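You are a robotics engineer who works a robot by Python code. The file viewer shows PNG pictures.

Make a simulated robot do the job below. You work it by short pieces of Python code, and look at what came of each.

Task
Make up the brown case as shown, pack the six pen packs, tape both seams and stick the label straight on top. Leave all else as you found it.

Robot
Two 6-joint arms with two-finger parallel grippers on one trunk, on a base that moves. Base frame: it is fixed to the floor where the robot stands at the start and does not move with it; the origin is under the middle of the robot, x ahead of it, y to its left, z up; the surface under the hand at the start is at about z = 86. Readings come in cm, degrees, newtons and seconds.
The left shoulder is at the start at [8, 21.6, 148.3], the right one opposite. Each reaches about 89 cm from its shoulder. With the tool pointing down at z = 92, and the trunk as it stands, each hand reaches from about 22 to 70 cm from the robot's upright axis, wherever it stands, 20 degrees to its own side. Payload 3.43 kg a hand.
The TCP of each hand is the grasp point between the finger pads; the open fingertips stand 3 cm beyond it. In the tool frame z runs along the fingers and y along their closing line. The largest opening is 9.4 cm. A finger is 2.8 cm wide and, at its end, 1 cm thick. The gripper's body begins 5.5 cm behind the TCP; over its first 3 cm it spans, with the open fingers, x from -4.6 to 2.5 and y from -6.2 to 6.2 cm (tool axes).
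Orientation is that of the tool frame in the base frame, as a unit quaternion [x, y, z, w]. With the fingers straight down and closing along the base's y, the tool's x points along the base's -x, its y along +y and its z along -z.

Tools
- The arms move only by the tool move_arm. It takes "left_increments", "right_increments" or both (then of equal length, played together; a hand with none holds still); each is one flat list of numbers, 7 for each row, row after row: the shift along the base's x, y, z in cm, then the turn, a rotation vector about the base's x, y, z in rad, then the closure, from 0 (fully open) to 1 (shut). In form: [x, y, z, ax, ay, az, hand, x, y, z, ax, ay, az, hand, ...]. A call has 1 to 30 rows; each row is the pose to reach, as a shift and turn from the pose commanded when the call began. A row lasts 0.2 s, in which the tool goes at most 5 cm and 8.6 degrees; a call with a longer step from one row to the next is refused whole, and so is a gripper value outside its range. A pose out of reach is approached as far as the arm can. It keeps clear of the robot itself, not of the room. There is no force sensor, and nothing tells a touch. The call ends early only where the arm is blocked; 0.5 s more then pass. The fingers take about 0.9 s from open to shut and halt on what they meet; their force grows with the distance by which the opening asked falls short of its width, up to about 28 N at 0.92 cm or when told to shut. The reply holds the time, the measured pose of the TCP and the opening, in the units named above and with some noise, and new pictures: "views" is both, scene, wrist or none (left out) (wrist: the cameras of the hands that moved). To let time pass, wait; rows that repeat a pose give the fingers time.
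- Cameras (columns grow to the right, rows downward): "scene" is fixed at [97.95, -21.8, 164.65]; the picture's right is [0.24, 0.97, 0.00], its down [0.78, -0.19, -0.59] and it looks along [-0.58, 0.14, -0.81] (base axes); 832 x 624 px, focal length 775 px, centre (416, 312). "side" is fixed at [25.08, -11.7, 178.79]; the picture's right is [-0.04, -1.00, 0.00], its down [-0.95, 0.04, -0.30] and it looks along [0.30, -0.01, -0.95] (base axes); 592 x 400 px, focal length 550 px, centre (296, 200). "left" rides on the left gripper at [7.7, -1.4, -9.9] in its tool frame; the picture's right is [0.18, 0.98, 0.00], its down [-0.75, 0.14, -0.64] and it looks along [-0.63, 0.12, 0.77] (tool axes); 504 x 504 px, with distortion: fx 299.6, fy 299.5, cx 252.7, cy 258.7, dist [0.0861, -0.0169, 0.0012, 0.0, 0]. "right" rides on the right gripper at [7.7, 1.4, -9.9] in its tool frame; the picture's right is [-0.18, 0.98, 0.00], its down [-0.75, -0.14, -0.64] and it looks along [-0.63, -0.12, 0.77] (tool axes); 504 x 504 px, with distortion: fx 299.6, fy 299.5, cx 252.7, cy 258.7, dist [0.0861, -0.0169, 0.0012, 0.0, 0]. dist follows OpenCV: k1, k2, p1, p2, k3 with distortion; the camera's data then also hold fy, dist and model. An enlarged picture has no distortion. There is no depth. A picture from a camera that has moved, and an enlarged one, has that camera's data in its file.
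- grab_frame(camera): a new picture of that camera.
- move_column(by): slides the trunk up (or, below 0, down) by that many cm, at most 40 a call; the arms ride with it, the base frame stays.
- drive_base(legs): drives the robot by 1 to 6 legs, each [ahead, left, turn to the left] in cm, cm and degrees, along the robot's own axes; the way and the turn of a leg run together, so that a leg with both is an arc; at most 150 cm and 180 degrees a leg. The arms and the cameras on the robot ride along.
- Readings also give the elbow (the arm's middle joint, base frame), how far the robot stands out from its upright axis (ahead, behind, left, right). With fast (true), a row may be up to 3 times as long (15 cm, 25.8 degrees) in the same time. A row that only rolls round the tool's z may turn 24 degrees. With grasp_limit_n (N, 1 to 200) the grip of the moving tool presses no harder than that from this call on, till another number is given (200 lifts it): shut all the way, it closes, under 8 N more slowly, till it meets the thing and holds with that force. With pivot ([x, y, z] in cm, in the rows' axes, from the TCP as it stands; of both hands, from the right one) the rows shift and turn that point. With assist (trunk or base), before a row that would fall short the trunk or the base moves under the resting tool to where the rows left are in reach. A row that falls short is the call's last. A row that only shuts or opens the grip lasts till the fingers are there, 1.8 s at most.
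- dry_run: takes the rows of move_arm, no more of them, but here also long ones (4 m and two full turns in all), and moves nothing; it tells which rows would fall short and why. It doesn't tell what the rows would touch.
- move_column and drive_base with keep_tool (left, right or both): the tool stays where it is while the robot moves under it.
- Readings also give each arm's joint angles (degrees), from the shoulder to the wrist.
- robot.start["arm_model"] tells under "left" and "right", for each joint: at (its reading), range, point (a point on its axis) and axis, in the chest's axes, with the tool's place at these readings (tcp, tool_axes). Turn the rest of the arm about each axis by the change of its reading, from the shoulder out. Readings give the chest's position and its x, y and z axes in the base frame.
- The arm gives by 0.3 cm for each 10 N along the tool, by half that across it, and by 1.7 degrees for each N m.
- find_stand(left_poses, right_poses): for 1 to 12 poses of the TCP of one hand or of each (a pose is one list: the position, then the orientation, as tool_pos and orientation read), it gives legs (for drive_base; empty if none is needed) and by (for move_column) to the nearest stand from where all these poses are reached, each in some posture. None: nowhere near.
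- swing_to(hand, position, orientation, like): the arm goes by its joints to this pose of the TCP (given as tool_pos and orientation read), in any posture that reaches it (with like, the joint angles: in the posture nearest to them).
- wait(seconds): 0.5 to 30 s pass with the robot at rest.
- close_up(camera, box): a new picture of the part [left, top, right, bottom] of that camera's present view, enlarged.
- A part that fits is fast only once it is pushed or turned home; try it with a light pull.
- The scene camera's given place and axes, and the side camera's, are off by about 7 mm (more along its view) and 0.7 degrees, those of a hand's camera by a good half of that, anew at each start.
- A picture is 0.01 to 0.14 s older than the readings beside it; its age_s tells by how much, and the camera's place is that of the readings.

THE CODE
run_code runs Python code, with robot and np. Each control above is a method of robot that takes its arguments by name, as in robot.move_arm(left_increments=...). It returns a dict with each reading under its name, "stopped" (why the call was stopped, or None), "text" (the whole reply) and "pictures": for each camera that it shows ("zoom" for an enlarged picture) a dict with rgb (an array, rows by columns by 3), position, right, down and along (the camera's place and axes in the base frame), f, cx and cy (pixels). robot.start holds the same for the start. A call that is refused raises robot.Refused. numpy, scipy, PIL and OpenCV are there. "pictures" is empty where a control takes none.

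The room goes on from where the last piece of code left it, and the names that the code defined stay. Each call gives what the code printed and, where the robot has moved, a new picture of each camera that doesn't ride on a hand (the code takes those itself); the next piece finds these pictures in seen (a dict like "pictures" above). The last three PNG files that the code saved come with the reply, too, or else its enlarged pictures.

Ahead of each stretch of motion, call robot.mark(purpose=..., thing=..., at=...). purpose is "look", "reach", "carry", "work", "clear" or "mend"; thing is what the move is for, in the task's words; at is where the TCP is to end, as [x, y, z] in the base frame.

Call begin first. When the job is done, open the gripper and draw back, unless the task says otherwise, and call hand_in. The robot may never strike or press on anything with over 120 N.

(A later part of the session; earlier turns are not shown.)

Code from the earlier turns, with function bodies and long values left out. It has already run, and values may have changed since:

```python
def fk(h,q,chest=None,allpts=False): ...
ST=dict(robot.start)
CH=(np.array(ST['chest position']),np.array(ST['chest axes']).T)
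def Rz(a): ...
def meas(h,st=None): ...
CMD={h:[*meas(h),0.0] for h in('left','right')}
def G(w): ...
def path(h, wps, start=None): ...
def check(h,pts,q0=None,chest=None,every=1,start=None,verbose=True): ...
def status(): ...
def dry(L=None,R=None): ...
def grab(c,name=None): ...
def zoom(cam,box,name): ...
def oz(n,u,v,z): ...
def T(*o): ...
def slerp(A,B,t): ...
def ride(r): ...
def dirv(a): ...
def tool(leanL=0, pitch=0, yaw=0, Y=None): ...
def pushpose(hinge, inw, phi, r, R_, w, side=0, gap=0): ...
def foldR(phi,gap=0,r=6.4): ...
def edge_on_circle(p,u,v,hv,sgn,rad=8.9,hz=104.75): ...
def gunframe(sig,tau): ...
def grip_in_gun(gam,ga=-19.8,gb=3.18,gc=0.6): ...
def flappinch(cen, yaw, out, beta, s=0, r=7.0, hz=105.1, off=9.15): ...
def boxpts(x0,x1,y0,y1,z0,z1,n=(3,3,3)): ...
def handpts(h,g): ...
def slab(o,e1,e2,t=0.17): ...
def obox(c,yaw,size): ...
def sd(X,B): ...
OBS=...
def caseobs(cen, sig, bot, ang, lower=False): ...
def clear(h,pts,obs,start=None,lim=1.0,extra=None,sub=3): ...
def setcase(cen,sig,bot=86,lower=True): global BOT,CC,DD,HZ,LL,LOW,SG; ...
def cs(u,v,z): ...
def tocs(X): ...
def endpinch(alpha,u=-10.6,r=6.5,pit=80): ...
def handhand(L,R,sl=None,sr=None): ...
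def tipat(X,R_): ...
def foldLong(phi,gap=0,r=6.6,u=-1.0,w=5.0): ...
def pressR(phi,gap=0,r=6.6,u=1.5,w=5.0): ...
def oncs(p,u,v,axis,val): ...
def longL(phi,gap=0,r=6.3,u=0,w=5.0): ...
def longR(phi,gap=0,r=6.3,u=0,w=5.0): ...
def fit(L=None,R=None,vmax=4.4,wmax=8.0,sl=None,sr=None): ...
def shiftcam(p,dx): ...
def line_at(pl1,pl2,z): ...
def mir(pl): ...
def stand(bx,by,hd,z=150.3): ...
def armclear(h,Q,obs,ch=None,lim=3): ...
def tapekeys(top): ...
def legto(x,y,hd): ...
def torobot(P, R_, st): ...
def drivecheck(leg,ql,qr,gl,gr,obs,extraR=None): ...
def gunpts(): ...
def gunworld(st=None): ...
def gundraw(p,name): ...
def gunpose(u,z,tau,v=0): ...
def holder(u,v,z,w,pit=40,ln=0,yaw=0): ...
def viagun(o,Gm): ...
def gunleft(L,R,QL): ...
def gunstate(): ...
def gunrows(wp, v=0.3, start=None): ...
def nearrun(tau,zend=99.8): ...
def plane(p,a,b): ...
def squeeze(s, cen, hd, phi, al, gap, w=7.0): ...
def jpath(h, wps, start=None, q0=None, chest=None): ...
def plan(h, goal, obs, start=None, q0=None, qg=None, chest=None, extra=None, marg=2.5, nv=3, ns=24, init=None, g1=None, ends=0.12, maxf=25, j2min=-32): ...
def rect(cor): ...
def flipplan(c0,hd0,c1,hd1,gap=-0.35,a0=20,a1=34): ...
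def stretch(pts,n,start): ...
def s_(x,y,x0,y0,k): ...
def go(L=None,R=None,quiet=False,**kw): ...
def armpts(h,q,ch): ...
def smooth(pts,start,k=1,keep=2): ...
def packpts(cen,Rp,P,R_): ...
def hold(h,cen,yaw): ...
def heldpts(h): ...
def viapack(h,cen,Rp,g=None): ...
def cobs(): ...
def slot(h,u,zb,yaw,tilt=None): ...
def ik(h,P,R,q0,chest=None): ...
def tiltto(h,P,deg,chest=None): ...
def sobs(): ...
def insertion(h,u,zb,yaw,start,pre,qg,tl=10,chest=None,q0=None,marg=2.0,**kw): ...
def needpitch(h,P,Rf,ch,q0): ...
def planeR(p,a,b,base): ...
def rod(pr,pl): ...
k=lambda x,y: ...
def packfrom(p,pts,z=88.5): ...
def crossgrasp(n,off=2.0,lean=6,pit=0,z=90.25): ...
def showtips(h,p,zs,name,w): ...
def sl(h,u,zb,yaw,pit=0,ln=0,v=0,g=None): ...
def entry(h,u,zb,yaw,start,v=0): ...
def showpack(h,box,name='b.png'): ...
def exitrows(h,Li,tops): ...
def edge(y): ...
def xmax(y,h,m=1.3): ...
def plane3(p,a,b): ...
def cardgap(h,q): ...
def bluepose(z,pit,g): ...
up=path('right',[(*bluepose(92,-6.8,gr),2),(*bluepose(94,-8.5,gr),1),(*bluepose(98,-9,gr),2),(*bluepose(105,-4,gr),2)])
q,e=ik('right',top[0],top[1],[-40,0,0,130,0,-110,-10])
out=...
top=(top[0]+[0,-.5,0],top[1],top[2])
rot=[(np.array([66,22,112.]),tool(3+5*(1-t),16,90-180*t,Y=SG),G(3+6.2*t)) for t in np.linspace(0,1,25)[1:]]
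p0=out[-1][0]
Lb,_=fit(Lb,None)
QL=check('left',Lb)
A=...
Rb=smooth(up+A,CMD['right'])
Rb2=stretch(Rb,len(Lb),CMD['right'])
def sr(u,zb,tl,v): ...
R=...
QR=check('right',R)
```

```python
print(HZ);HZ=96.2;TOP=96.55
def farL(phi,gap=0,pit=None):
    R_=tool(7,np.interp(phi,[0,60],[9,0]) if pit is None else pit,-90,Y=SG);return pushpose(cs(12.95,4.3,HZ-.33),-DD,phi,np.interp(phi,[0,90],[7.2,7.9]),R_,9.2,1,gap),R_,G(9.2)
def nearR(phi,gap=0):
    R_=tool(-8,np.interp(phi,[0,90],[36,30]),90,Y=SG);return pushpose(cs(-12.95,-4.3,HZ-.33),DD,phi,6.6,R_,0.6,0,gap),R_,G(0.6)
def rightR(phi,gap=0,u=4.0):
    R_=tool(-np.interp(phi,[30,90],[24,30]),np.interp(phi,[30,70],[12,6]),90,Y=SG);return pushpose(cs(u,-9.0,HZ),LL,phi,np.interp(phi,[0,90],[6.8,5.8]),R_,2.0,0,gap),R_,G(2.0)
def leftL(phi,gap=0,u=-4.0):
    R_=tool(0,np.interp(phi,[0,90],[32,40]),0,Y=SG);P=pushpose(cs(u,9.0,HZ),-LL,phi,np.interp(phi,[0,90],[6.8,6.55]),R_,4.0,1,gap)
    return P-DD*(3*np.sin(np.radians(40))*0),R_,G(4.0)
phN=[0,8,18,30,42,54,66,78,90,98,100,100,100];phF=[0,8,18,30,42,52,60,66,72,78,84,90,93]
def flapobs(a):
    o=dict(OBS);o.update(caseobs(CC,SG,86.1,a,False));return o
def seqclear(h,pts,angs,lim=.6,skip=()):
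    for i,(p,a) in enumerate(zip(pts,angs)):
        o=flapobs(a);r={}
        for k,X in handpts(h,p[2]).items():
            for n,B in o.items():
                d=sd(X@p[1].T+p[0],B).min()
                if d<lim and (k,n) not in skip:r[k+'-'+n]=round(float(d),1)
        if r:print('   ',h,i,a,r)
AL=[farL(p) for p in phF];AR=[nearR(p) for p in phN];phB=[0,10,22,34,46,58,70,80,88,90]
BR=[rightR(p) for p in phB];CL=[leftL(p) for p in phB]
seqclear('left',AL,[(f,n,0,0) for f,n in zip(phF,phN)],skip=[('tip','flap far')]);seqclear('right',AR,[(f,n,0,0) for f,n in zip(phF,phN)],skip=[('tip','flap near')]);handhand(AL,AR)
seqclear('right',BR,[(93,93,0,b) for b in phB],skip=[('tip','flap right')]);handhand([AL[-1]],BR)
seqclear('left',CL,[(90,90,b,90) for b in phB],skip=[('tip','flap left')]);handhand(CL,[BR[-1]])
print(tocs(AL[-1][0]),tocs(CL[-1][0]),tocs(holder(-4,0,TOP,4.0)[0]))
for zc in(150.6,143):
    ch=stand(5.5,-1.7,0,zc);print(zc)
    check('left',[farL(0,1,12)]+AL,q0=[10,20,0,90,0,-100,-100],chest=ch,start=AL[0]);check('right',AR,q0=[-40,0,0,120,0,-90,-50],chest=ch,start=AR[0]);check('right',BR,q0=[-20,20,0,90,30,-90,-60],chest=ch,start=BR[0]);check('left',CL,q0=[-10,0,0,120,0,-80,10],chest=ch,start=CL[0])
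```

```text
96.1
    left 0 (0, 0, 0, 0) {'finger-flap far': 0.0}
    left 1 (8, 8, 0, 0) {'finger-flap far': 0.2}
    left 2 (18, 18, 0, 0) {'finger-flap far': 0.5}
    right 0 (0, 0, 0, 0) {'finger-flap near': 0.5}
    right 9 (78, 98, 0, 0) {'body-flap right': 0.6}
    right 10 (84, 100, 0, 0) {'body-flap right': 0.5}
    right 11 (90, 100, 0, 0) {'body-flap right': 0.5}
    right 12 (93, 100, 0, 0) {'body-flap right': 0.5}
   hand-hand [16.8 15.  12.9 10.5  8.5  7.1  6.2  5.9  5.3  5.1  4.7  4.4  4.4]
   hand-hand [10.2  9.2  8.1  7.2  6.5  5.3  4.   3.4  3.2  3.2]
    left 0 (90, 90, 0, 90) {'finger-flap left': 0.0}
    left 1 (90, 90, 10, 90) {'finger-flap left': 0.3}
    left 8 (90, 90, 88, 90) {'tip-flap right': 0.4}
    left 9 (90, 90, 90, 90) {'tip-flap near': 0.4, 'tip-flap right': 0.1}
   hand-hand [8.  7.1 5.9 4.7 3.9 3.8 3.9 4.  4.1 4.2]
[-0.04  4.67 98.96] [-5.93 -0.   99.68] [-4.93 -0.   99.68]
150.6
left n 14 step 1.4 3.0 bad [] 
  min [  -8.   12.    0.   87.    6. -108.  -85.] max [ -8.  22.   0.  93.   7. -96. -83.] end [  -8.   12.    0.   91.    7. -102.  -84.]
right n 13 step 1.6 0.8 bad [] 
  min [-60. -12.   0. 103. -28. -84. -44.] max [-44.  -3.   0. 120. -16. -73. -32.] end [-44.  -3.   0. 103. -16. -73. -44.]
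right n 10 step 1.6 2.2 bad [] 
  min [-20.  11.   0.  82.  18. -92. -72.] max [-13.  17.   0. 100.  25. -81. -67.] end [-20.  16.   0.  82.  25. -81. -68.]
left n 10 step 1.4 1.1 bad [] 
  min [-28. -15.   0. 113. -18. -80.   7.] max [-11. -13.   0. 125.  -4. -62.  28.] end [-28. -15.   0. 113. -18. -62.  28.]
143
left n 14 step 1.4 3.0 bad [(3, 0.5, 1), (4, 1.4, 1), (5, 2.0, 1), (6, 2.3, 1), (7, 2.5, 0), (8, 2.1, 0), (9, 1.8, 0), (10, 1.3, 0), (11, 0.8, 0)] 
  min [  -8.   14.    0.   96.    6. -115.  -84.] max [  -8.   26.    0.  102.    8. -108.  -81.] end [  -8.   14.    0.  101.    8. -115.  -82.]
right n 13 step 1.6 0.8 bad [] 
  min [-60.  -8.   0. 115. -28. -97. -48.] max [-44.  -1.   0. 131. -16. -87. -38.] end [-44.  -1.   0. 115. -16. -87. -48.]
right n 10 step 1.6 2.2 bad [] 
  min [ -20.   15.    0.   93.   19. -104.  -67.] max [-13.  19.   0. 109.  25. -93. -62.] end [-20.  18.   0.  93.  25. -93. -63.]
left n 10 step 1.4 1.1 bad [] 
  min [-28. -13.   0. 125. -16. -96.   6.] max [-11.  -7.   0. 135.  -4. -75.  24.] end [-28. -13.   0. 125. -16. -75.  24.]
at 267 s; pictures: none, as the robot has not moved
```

```python
def farL(phi,gap=0,pit=None):
    R_=tool(7,np.interp(phi,[0,50],[6,0]) if pit is None else pit,-90,Y=SG);return pushpose(cs(12.95,4.3,HZ-.33),-DD,phi,np.interp(phi,[0,90],[7.2,7.9]),R_,9.2,1,gap),R_,G(9.2)
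def nearR(phi,gap=0):
    R_=tool(-7,np.interp(phi,[0,90],[36,30]),90,Y=SG);return pushpose(cs(-12.95,-3.9,HZ-.33),DD,phi,6.6,R_,0.6,0,gap),R_,G(0.6)
STW=(5.5,-1.7,0);chW=stand(*STW,150.66)
p=nearR(0,2.5);qR,e=ik('right',p[0]+[0,0,7],p[1],[-60,-12,0,125,-28,-90,-35],chW);pr_=fk('right',qR);print(qR.round(),e,pr_[0])
PR,RR,gr=CMD['right']
out=path('right',[(PR+[0,0,2],RR,gr,1),(PR+[0,-.2,10],tiltto('right',PR,6)@RR,G(2),3),(PR+[0,-.6,17],tiltto('right',PR,16)@RR,G(.6),2)])
R=out+fit(None,path('right',[(*pr_,G(.6),4)],start=out[-1]),sr=out[-1])[1]
QR=check('right',R);clear('right',R,cobs(),lim=1.5)
L=path('left',[(np.array([65,23.5,112.5]),tool(5,16,-62,Y=SG),None,len(R))]);QL=check('left',L);clear('left',L,OBS,lim=3);handhand(L,R)
leg=legto(*STW);print(leg);drivecheck(leg,QL[-1],QR[-1],G(9.2),G(.6),sobs());dry(L,R)
```

```text
[-66.  -9.   0. 130. -31. -99. -34.] 6.647394726177957e-14 [ 43.93   9.59 111.29]
right n 13 step 3.7 7.2 bad [] 
  min [ -66.   -9.    0.  100.  -31. -111.  -34.] max [-39.   0.   0. 131.   0. -99.  -7.] end [-66.  -9.   0. 130. -31. -99. -34.]
   right ('tip', 'purple') {0: 1.0}
   right ('tip', 'blue') {0: 0.5}
left n 13 step 0.1 2.2 bad [] 
  min [ -20.   24.    0.   96.   10. -108. -108.] max [ -17.   24.    0.   96.   12. -106.  -84.] end [ -17.   24.    0.   96.   12. -108.  -84.]
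   left clear
   hand-hand [ 8.   8.3  8.8  9.9 10.2 10.4 11.1 11.5 12.1 13.  14.2 15.5 16.1]
[-13.086809893304569, 18.626796662083933, -40.2]
   left clear
   right clear
   ends 5.5 -1.7 -0.0 [ 61.69   0.43 112.52] [ 36.6   3.3 111.3]
right hand would fall short: row 12, 13 (row 12: the arm would meet the robot's body; short by 0.6 cm and 5.0 degrees; no clear posture reaches the last pose from here; it does with the base 0.0 cm ahead and 10.0 to the left; it does with the tool turned by [0.0, 13.0, 7.0] degrees about the base axes; with assist the robot looks for a place from which the rows are in reach)
at 267 s; pictures: scene, side
```

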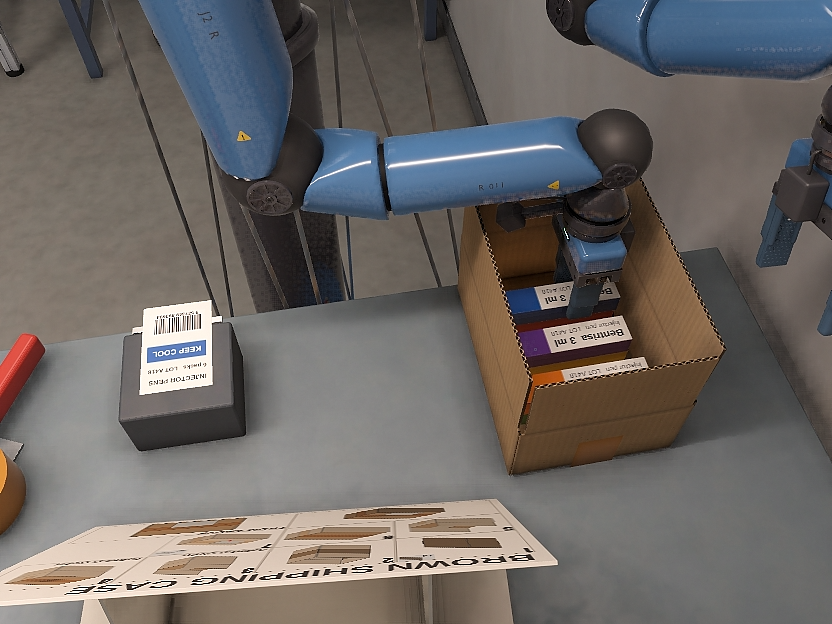

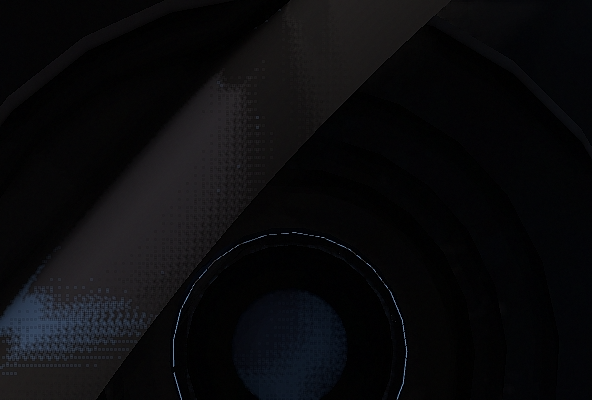

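```python
def nearR(phi,gap=0):
    R_=tool(-np.interp(phi,[0,60],[12,6]),np.interp(phi,[0,90],[22,28]),90,Y=SG);return pushpose(cs(-12.95,-3.9,HZ-.33),DD,phi,6.6,R_,0.6,0,gap),R_,G(0.6)
STW=(3.2,-1.0,0);chW=stand(*STW,150.66)
def tonow(p,ch):
    M=CH[1]@ch[1].T;return M@(p[0]-ch[0])+CH[0],M@p[1],p[2]
p=nearR(0,2.2);pre=(p[0]+[0,0,6.5],p[1],p[2]);AR=[nearR(p) for p in phN];AL=[farL(p) for p in phF]
check('right',[pre,nearR(0,1.5)]+AR,q0=[-50,0,0,120,0,-90,-50],chest=chW,start=pre);check('left',AL,q0=[-8,20,0,90,0,-100,-85],chest=chW,start=AL[0])
seqclear('right',AR,[(f,n,0,0) for f,n in zip(phF,phN)],skip=[('tip','flap near')]);handhand(AL,AR)
R=out+fit(None,path('right',[(*tonow(pre,chW),3)],start=out[-1]),sr=out[-1])[1]
dry(None,R+[tonow(x,chW) for x in [nearR(0,1.5)]+AR])
QR=check('right',R);clear('right',R,cobs(),lim=1.5)
leg=legto(*STW);print(leg);drivecheck(leg,QL[-1],QR[-1],G(9.2),G(.6),sobs())
```

```text
right n 15 step 6.5 1.4 bad [] 
  min [ -50.   -8.    0.   99.  -15. -103.  -47.] max [-41.   1.   0. 131.  -8. -76. -42.] end [-41.   1.   0.  99. -15. -76. -47.]
left n 13 step 1.5 1.4 bad [] 
  min [  -9.   16.    0.   79.    7. -107.  -84.] max [  -8.   28.    0.   88.    7. -100.  -83.] end [  -9.   16.    0.   85.    7. -100.  -83.]
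    right 0 (0, 0, 0, 0) {'finger-flap near': 0.0}
    right 1 (8, 8, 0, 0) {'finger-flap near': 0.3}
   hand-hand [16.1 14.5 12.6 10.3  8.3  6.7  5.6  5.1  4.7  4.4  4.   3.7  3.6]
every row is in reach
right n 12 step 3.7 7.4 bad [] 
  min [ -50.   -5.    0.  100.  -10. -111.  -43.] max [ -39.    0.    0.  131.    0. -100.   -7.] end [ -50.   -5.    0.  131.  -10. -103.  -43.]
   right ('tip', 'purple') {0: 1.0}
   right ('tip', 'blue') {0: 0.5}
[-15.046106255620952, 20.104707997737602, -40.2]
   left clear
   right clear
   ends 3.2 -1.0 -0.0 [ 59.38   1.13 112.52] [ 37.39   2.99 111.36]
at 267 s; pictures: scene, side
```

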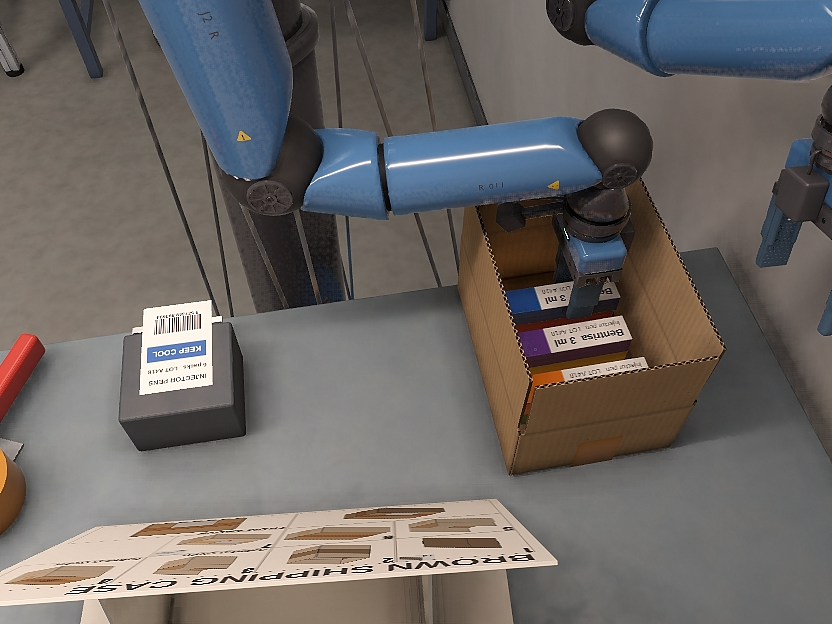

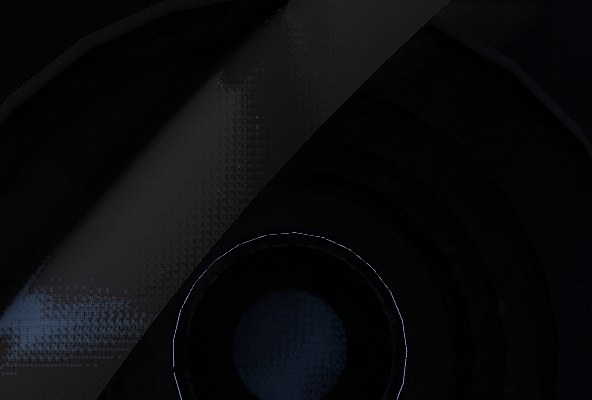

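```python
L=stretch(L,len(R),CMD['left'])
if go(L,R,quiet=True):
    robot.mark(purpose='reach',thing='top short flaps of the case',at=list(map(float,nearR(0,1)[0])))
    ride(robot.drive_base(legs=[leg])); status(); print(ST['robot x, y, heading'])
zb=zoom('scene',[440,140,740,490],'b.png'); pl=grab('left','l.png')
```

```text
left [ 58.71   1.87 112.55] err [0. 0. 0.] ang 0.0 w 9.23 q [ -18.   24.    0.   96.   12. -108.  -84.]
right [ 36.52   3.71 111.37] err [0. 0. 0.] ang 0.0 w 0.6 q [ -50.   -5.    0.  131.  -10. -103.  -43.]
t 272.5 chest [2.45, -0.53, 150.82]
[2.28, -0.65, 0.5]
at 273 s; pictures: scene, side, b.png, l.png
```

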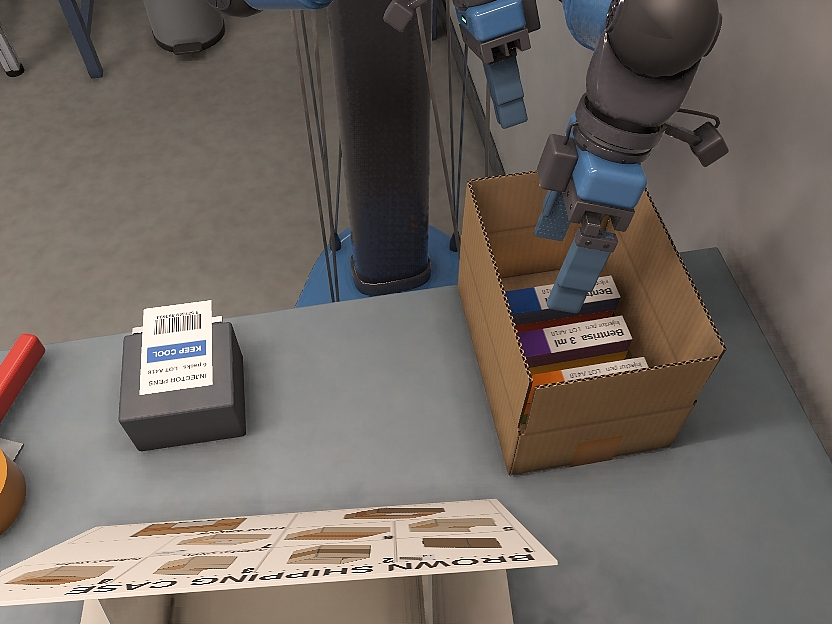

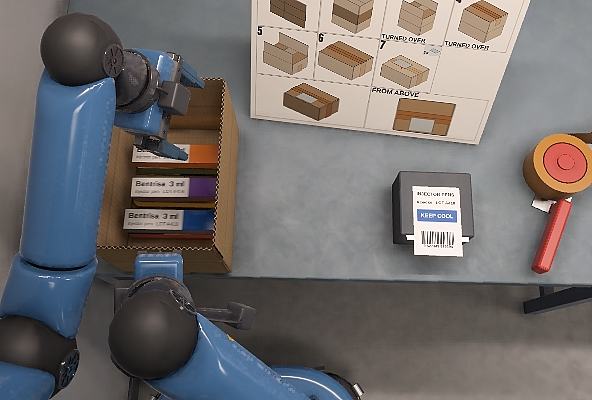

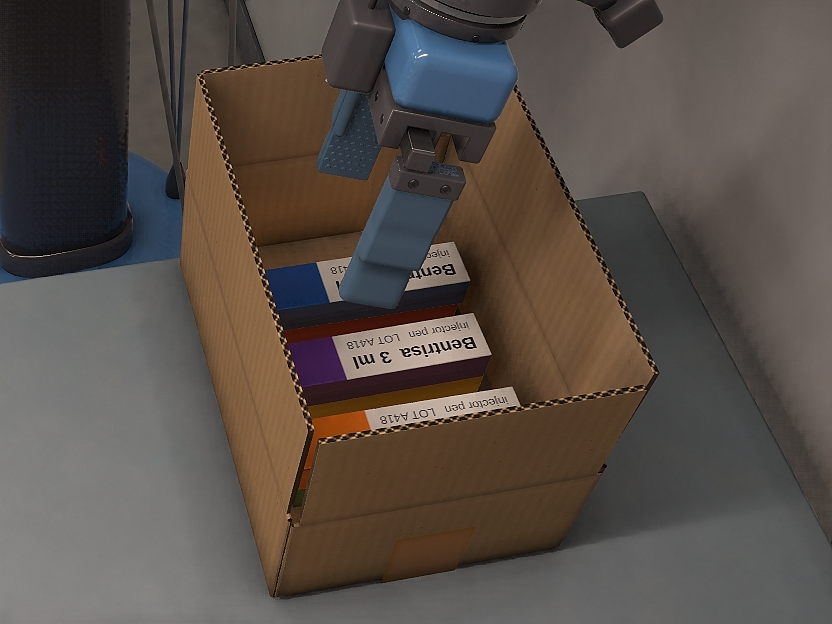

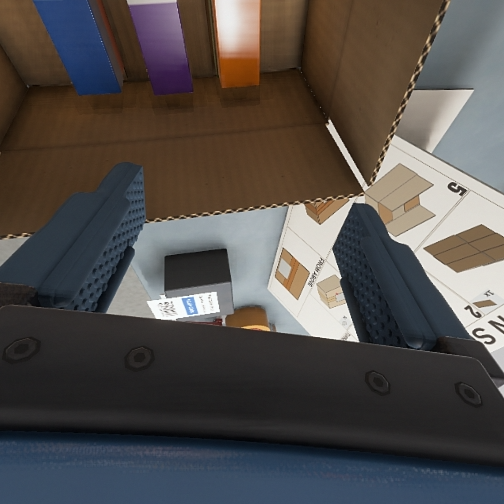

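```python
p=farL(0,1.4,8)
L=path('left',[(p[0]+[0,-.5,4.2],tool(8,12,-88,Y=SG),None,4),(*p,2)])
R=path('right',[(*nearR(0,1.6),6)])
clear('left',L,cobs(),lim=1.0);clear('right',R,cobs(),lim=1.0)
L2=[farL(0,.1)]+AL[1:];R2=[nearR(0,.1)]+AR[1:]
La,Ra=fit(L+L2,R+R2);check('left',La);check('right',Ra);dry(La,Ra)
robot.mark(purpose='work',thing='top short flaps of the case, folded in',at=list(map(float,La[-1][0])))
go(La,Ra); zb=zoom('scene',[440,140,740,490],'b.png'); pl=grab('left','l.png')
```

```text
left clear
   right clear
left n 19 step 4.0 3.6 bad [] 
  min [ -14.   17.    0.   74.    6. -106.  -85.] max [ -9.  30.   0.  92.  11. -95. -82.] end [-10.  17.   0.  83.   7. -99. -83.]
right n 19 step 1.6 1.4 bad [] 
  min [ -49.   -9.    0.   99.  -15. -100.  -48.] max [-39.   1.   0. 129.  -8. -75. -43.] end [-39.   1.   0.  99. -15. -75. -48.]
every row is in reach
left [55.76 10.91 98.96] err [ 0.06 -0.15 -0.  ] ang 0.2 w 9.26 q [-10.  17.   0.  84.   7. -99. -83.]
right [48.3   2.42 98.73] err [ 0.03 -0.2   0.32] ang 0.1 w 0.6 q [-39.   1.   0.  99. -14. -76. -48.]
t 276.7 chest [2.4, -0.78, 150.74]
at 277 s; pictures: scene, side, b.png, l.png
```

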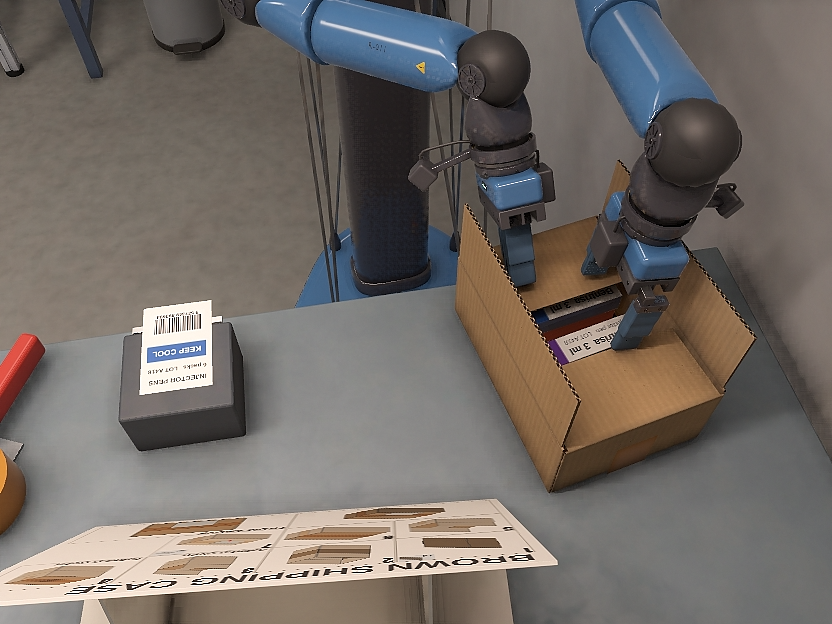

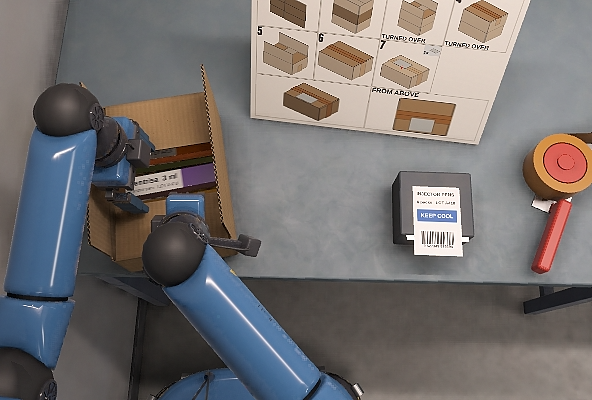

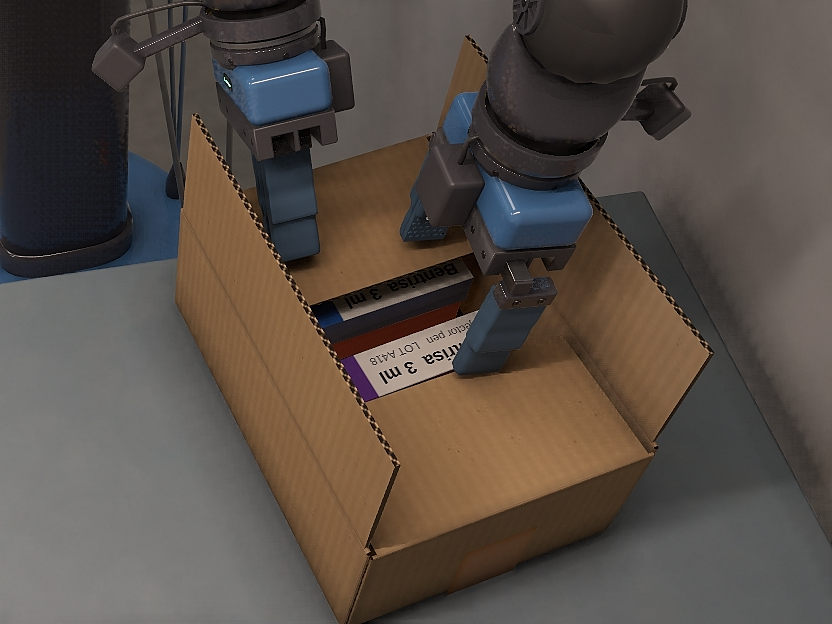

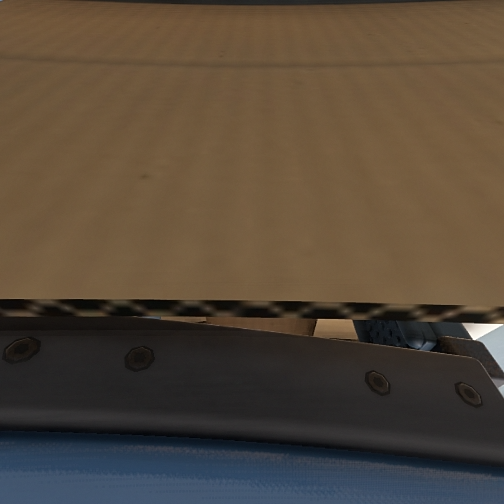

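```python
za=zoom('side',[50,50,260,280],'a.png')
cor={'FL':(oz(zb,713,353,105.15),0),'FR':(oz(zb,400,466,105.15),0),'NR':(oz(zb,196,114,105.15),0),'NL':(oz(zb,468,36,105.15),0)}
c,a=rect(cor)
print('hinge corners',oz(zb,655,447,96.2),oz(zb,368,549,96.2),oz(zb,181,209,96.2),'foot',oz(zb,176,301,86))
S1=grab('scene');print(oz(S1,551,491,86))
oldcase=(CC.copy(),SG);setcase(c[:2],a,lower=False);HZ=96.2
for h in('left','right'):
    P_,R_=meas(h);w=ST[h+'_grip_width'];print(h,[np.round(tocs(P_+R_@[0,s*(w/2+.5),3]),1) for s in(-1,1)])
print('far flap edge',oncs(zb,370,402,2,95.7),oncs(zb,455,373,2,95.7),'near edge',oncs(zb,312,306,2,95.0),oncs(zb,470,255,2,95.0))
```

```text
FL (array([ 68.07,  18.28, 105.15]), 0)
FR (array([ 70.43,   0.12, 105.15]), 0)
NR (array([ 45.4 ,  -3.06, 105.15]), 0)
NL (array([ 43.11,  15.06, 105.15]), 0)
centre [ 56.75   7.6  105.15] heading 7.3 7.3 size 25.20 18.29
hinge corners [68.49 17.97 96.2 ] [70.55 -0.1  96.2 ] [45.15 -3.48 96.2 ] foot [45.13 -3.35 86.  ]
[70.79  0.12 86.  ]
left [array([-5.7,  4. , 96. ]), array([ 4.4,  2.1, 96. ])]
right [array([-6.9, -4.2, 96.5]), array([-8.3, -3.9, 95.7])]
far flap edge [ 4.17 -4.73 95.7 ] [ 4.2   0.92 95.7 ] near edge [-3.7  -4.54 95.  ] [-3.66  6.64 95.  ]
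at 277 s; pictures: a.png
```

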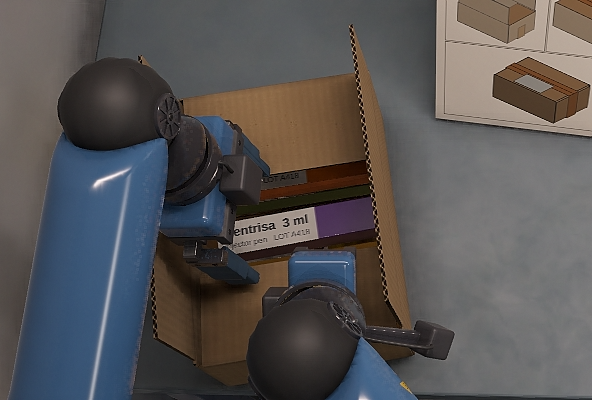

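```python
for n,(u,z) in dict(yellow=(0,87.6),purple=(.1,90.1),red=(-5.8,87.9),blue=(-5.7,90.4),green=(6,87.9),orange=(6,90.4)).items(): OBS.pop(n)
L=path('left',[(*farL(93),4)])
PR,RR,gr=CMD['right']
def rightR(phi,gap=0,u=3.0):
    R_=tool(-np.interp(phi,[30,90],[24,30]),np.interp(phi,[30,70],[12,6]),90,Y=SG);return pushpose(cs(u,-9.0,HZ),LL,phi,np.interp(phi,[0,90],[6.8,5.8]),R_,2.0,0,gap),R_,G(2.0)
p=rightR(0,1.6)
R=path('right',[(PR,RR,gr,3),(PR+[-1.2,0,4.5],None,None,2),(cs(-8,-4.8,108),tool(-10,24,90,Y=SG-3),None,2),(cs(-5,-9,110.6),tool(-16,19,90,Y=SG),G(1.2),2),(cs(-1,-12.8,109.3),tool(-22,14,90,Y=SG),G(2),2),(*p,2)])
ob=flapobs((93,93,0,0));clear('right',R,ob,lim=1.2);clear('left',L,ob,lim=.8);handhand(L,R)
phB=[0,10,22,34,46,58,70,80,87,90];BR=[rightR(x) for x in phB]+[rightR(90,-.25)]
La,Ra=fit(L,R+BR);check('right',Ra);handhand(La,Ra);dry(La,Ra)
```

```text
right ('tip', 'flap near') {0: -0.1, 1: -0.1, 2: -0.1, 3: -0.1}
   right ('finger', 'flap near') {0: 0.6, 1: 0.6, 2: 0.6, 3: 1.1}
   left ('tip', 'flap far') {0: 0.2, 1: 0.2, 2: 0.2, 3: 0.2}
   left ('tip', 'flap near') {0: 0.2, 1: 0.2, 2: 0.2, 3: 0.2}
   hand-hand [ 3.7  3.8  4.   4.7  5.3  5.5  5.5  6.2  8.  10.  11.2 11.3 11.7]
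right n 24 step 3.0 5.5 bad [] 
  min [ -41.    1.    0.   65.  -15. -100.  -86.] max [ -9.  27.   0. 113.  29. -75. -47.] end [-18.  27.   0.  65.  29. -81. -82.]
   hand-hand [ 3.7  3.8  4.   4.7  5.3  5.5  5.5  6.2  8.  10.  11.2 11.3 11.7 10.2  9.1  8.   7.1  6.4  5.3  4.   3.4  3.2  3.2  3.2]
every row is in reach
at 277 s; pictures: scene, side
```

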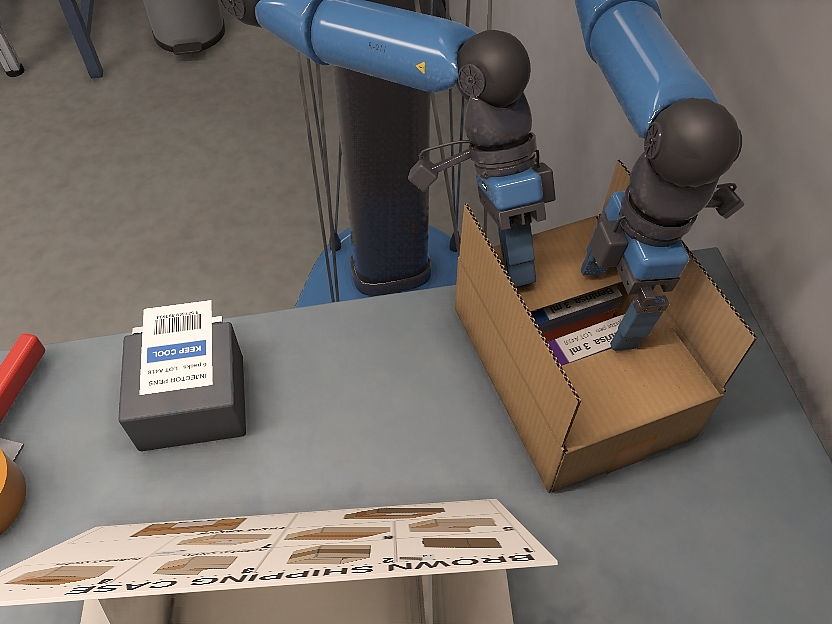

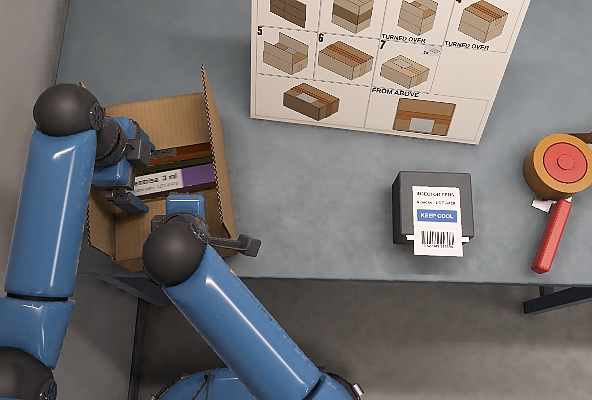

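```python
PL,RL,gl=CMD['left']
L=path('left',[(PL+DD*.75+LL*.5,Rz(5)@RL,G(9.35),3)])
La,Ra=fit(L,R)
robot.mark(purpose='reach',thing='right long flap',at=list(map(float,Ra[-1][0])))
go(La,Ra); zb=zoom('scene',[440,140,780,500],'b.png')
```

```text
left [56.25 11.62 99.15] err [-0.13 -0.03  0.19] ang 0.2 w 9.2 q [ -9.  18.   0.  83.   7. -99. -79.]
right [ 60.77  -5.65 105.05] err [-0.09 -0.31 -0.11] ang 0.3 w 2.02 q [ -9.  21.   0.  85.  24. -93. -87.]
t 279.8 chest [2.45, -0.83, 150.74]
at 280 s; pictures: scene, side, b.png
```

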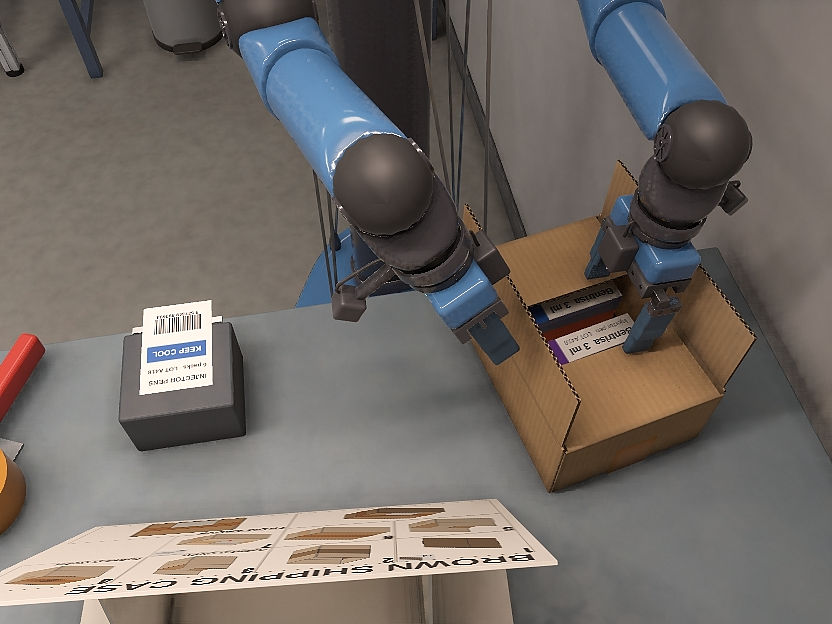

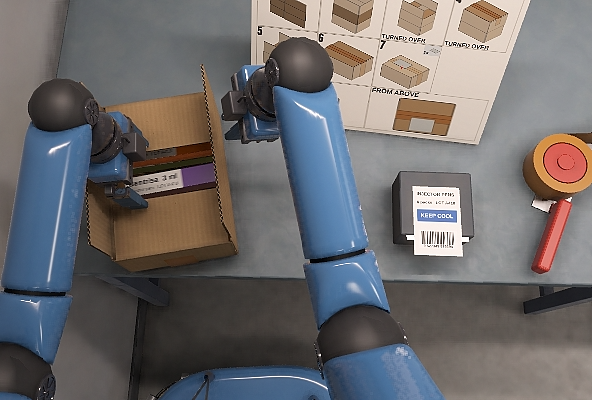

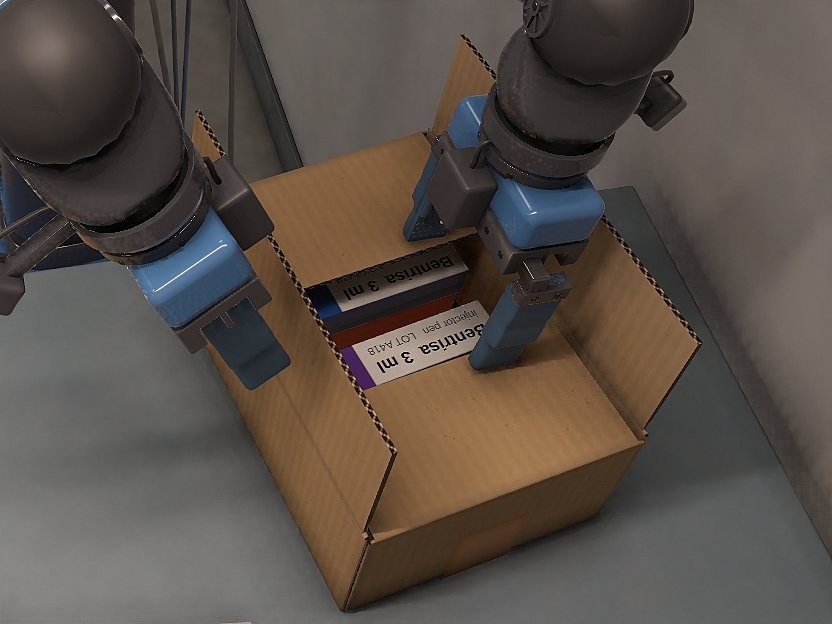

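```python
handhand([tuple(CMD['left'])],BR)
robot.mark(purpose='work',thing='right long flap, folded down',at=list(map(float,BR[-1][0])))
go(None,fit(None,BR)[1]); zb=zoom('scene',[440,140,780,500],'b.png')
```

```text
hand-hand [9.4 8.4 7.3 6.5 5.8 4.5 3.2 2.8 2.5 2.5 2.5]
left [56.2  11.66 99.18] err [-0.18  0.01  0.22] ang 0.6 w 9.2 q [ -9.  18.   0.  83.   7. -99. -78.]
right [ 60.22   3.86 100.76] err [ 0.3  -0.49  1.03] ang 0.3 w 2.03 q [-17.  27.   0.  66.  28. -83. -82.]
t 282.2 chest [2.37, -0.88, 150.71]
at 282 s; pictures: scene, side, b.png
```

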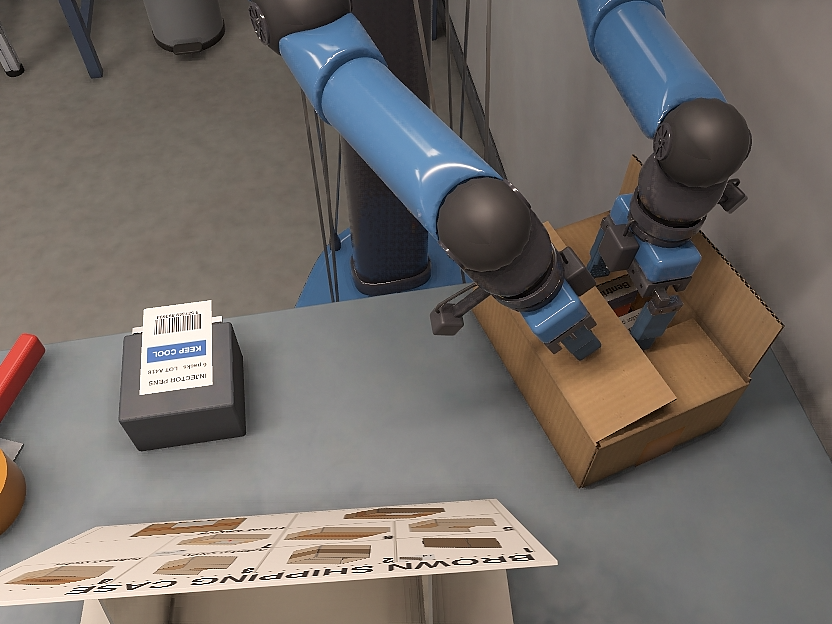

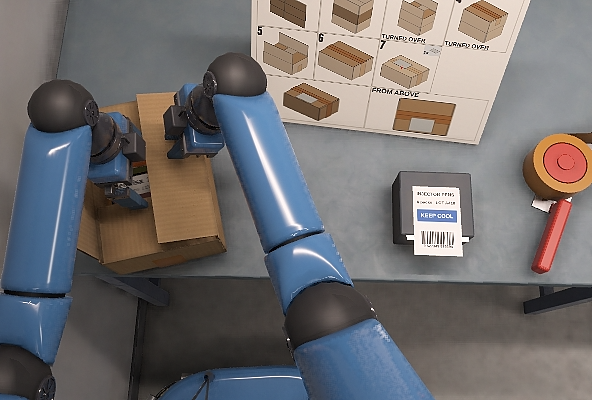

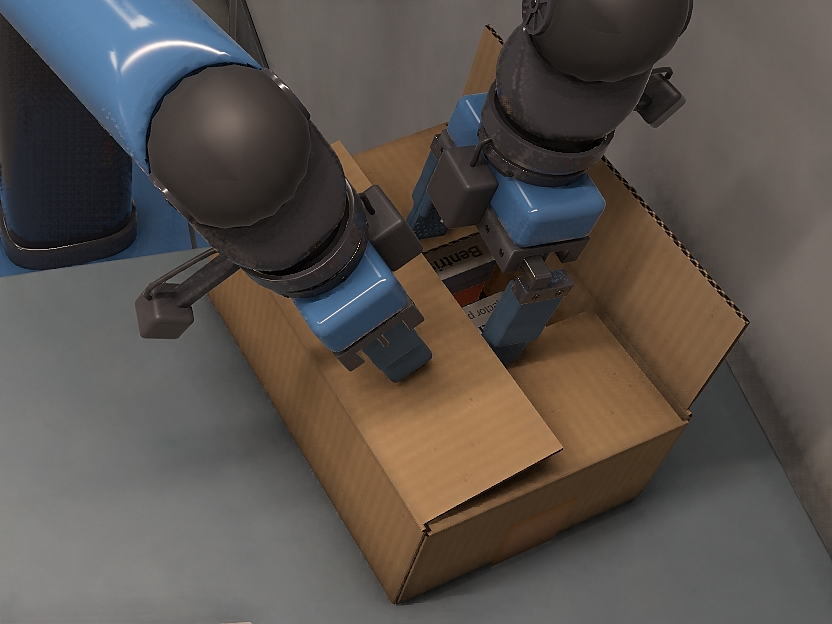

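```python
za=zoom('side',[60,60,260,290],'a.png')
FLt,NLt=oz(zb,749,321,105.15),oz(zb,488,24,105.15);h1,h2=oz(zb,689,416,96.2),oz(zb,426,529,96.2);ft=oz(zb,395,603,86);print(FLt,NLt,h1,h2,ft)
d=FLt-NLt;a=np.degrees(np.arctan2(d[1],d[0]));e=h1-h2;print(a,np.degrees(np.arctan2(e[1],e[0]))-90)
c=(FLt+NLt)/2-9.15*dirv(a+90);c2=(h1+h2)/2-12.85*dirv(a);print(c,c2)
setcase((c[:2]+c2[:2])/2,a,lower=False);HZ=96.2
for h in('left','right'):
    P_,R_=meas(h);w=ST[h+'_grip_width'];print(h,[np.round(tocs(P_+R_@[0,s*(w/2+.5),3]),1) for s in(-1,1)])
print('flap tip',oncs(zb,562,450,0,12.6))
```

```text
[ 67.39  21.49 105.15] [ 42.56  17.   105.15] [67.97 21.09 96.2 ] [71.09  3.26 96.2 ] [71.2   3.26 86.  ]
10.246424064880173 9.91522897574417
[ 56.61  10.24 105.15] [56.89  9.89 96.2 ]
left [array([-5.3,  2. , 96.2]), array([ 4.7,  0.6, 96.2])]
right [array([ 4.2, -5.3, 98.3]), array([ 1.1, -5.2, 98. ])]
flap tip [12.6  -0.61 98.38]
at 282 s; pictures: a.png
```

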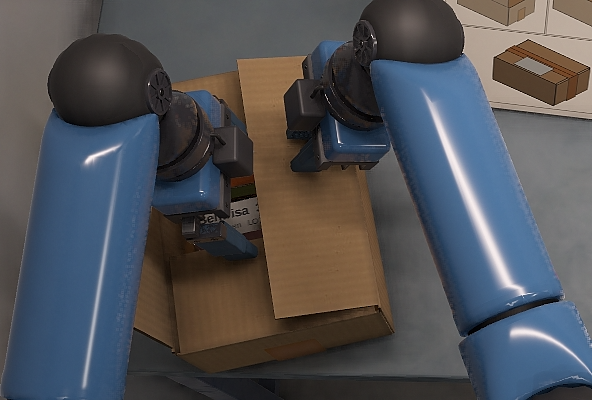

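```python
PL,RL,gl=CMD['left'];p=leftL(0,1.2)
L=path('left',[(PL+LL*1.6+[0,0,.5],RL,gl,2),(PL+LL*2.2+[0,0,5],slerp(RL,p[1],.12),G(7.5),2),(cs(-3,4.8,109.3),slerp(RL,p[1],.5),G(5),4),(p[0]+[0,0,4.6],slerp(RL,p[1],.93),G(4),5),(*p,2)])
L,_=fit(L,None);ob=flapobs((90,90,0,86));clear('left',L,ob,lim=1.1);QL=check('left',L);handhand(L,[tuple(CMD['right'])]);dry(L,None)
robot.mark(purpose='reach',thing='left long flap',at=list(map(float,p[0])))
go(L,None); zb=zoom('scene',[440,140,800,500],'b.png'); pl=grab('left','l.png')
```

```text
left ('tip', 'flap far') {0: -0.2, 1: 0.0, 2: 0.8}
   left ('tip', 'flap near') {0: -0.2, 1: 0.0, 2: 0.8}
   left ('tip', 'flap right') {0: 0.2, 1: 0.4}
left n 17 step 2.9 7.6 bad [] 
  min [ -11.   -8.    0.   83.  -11. -105.  -81.] max [ -5.  17.   0. 126.   9. -82.  19.] end [-11.  -8.   0. 120. -11. -82.  19.]
   hand-hand [ 3.4  4.   4.4  5.7  6.7  7.3  6.9  6.8  6.8  7.   7.6  8.5  9.4 10.1 10.6 10.4 10.3]
every row is in reach
left [ 49.77  17.44 105.67] err [ 0.05 -0.04  0.13] ang 0.2 w 3.97 q [-11.  -8.   0. 120. -11. -82.  19.]
right [ 60.2    3.86 100.21] err [ 0.28 -0.49  0.48] ang 0.3 w 2.03 q [-18.  27.   0.  66.  29. -82. -82.]
t 286.7 chest [2.32, -0.85, 150.76]
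at 287 s; pictures: scene, side, b.png, l.png
```

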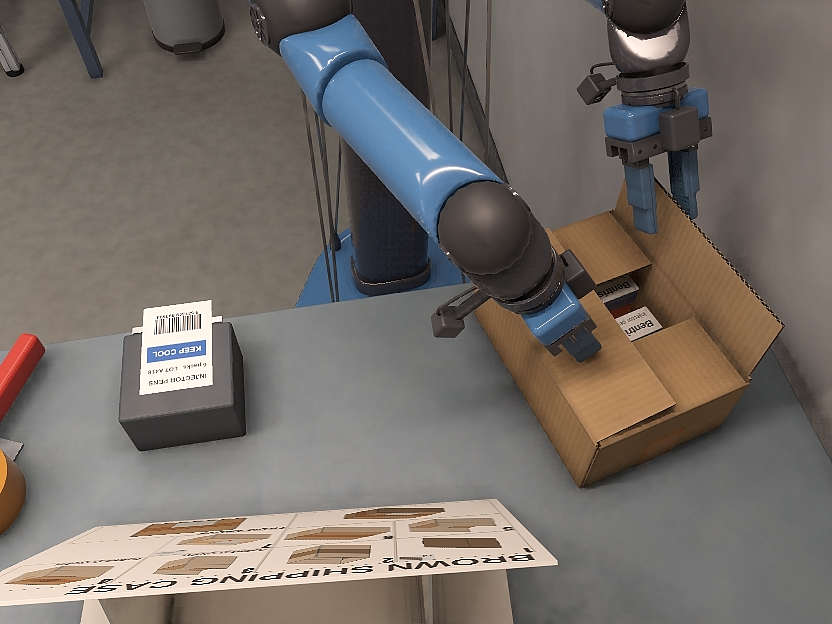

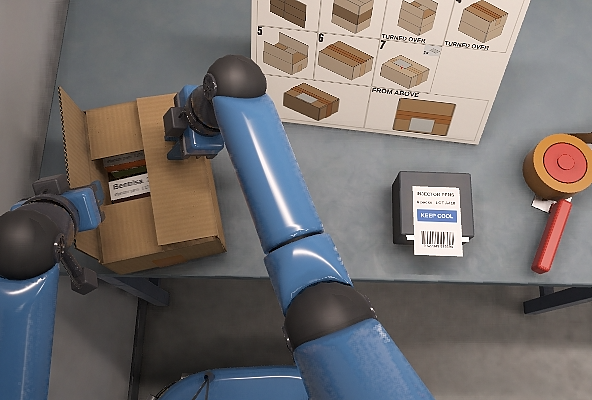

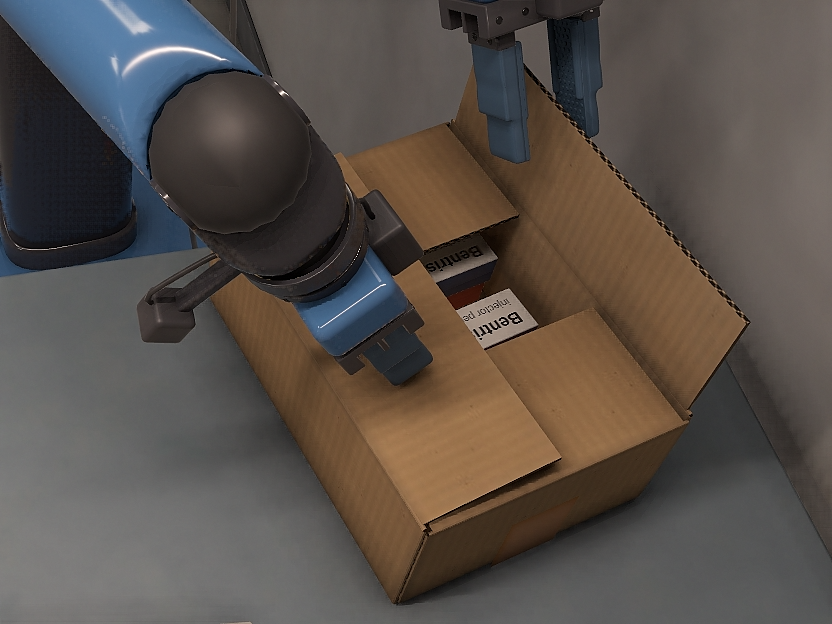

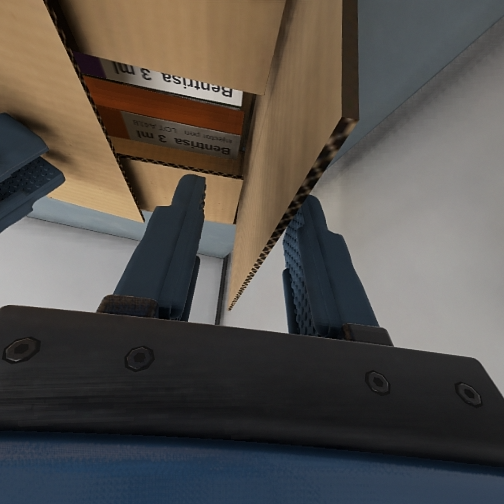

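```python
CL=[leftL(0,.1)]+[leftL(x) for x in(10,22,34,46,58,69,79,86)]+[leftL(90,-.1),leftL(90,-.5)]
handhand(CL,[tuple(CMD['right'])]);dry(CL,None)
robot.mark(purpose='work',thing='left long flap, folded down',at=list(map(float,CL[-1][0])))
go(CL,None); zb=zoom('scene',[440,180,800,500],'b.png'); pl=grab('left','l.png'); za=zoom('side',[60,60,260,290],'a.png')
```

```text
hand-hand [9.3 8.2 7.1 6.1 5.3 4.3 3.5 2.9 2.9 3.  3.2]
every row is in reach
left [51.    9.   99.66] err [ 0.09 -0.01  0.48] ang 0.2 w 3.96 q [-28.  -7.   0. 105. -25. -67.  41.]
right [60.03  4.16 99.92] err [ 0.11 -0.19  0.19] ang 0.3 w 1.98 q [-18.  27.   0.  66.  28. -82. -82.]
t 289.2 chest [2.41, -0.61, 150.62]
at 289 s; pictures: scene, side, b.png, l.png, a.png
```

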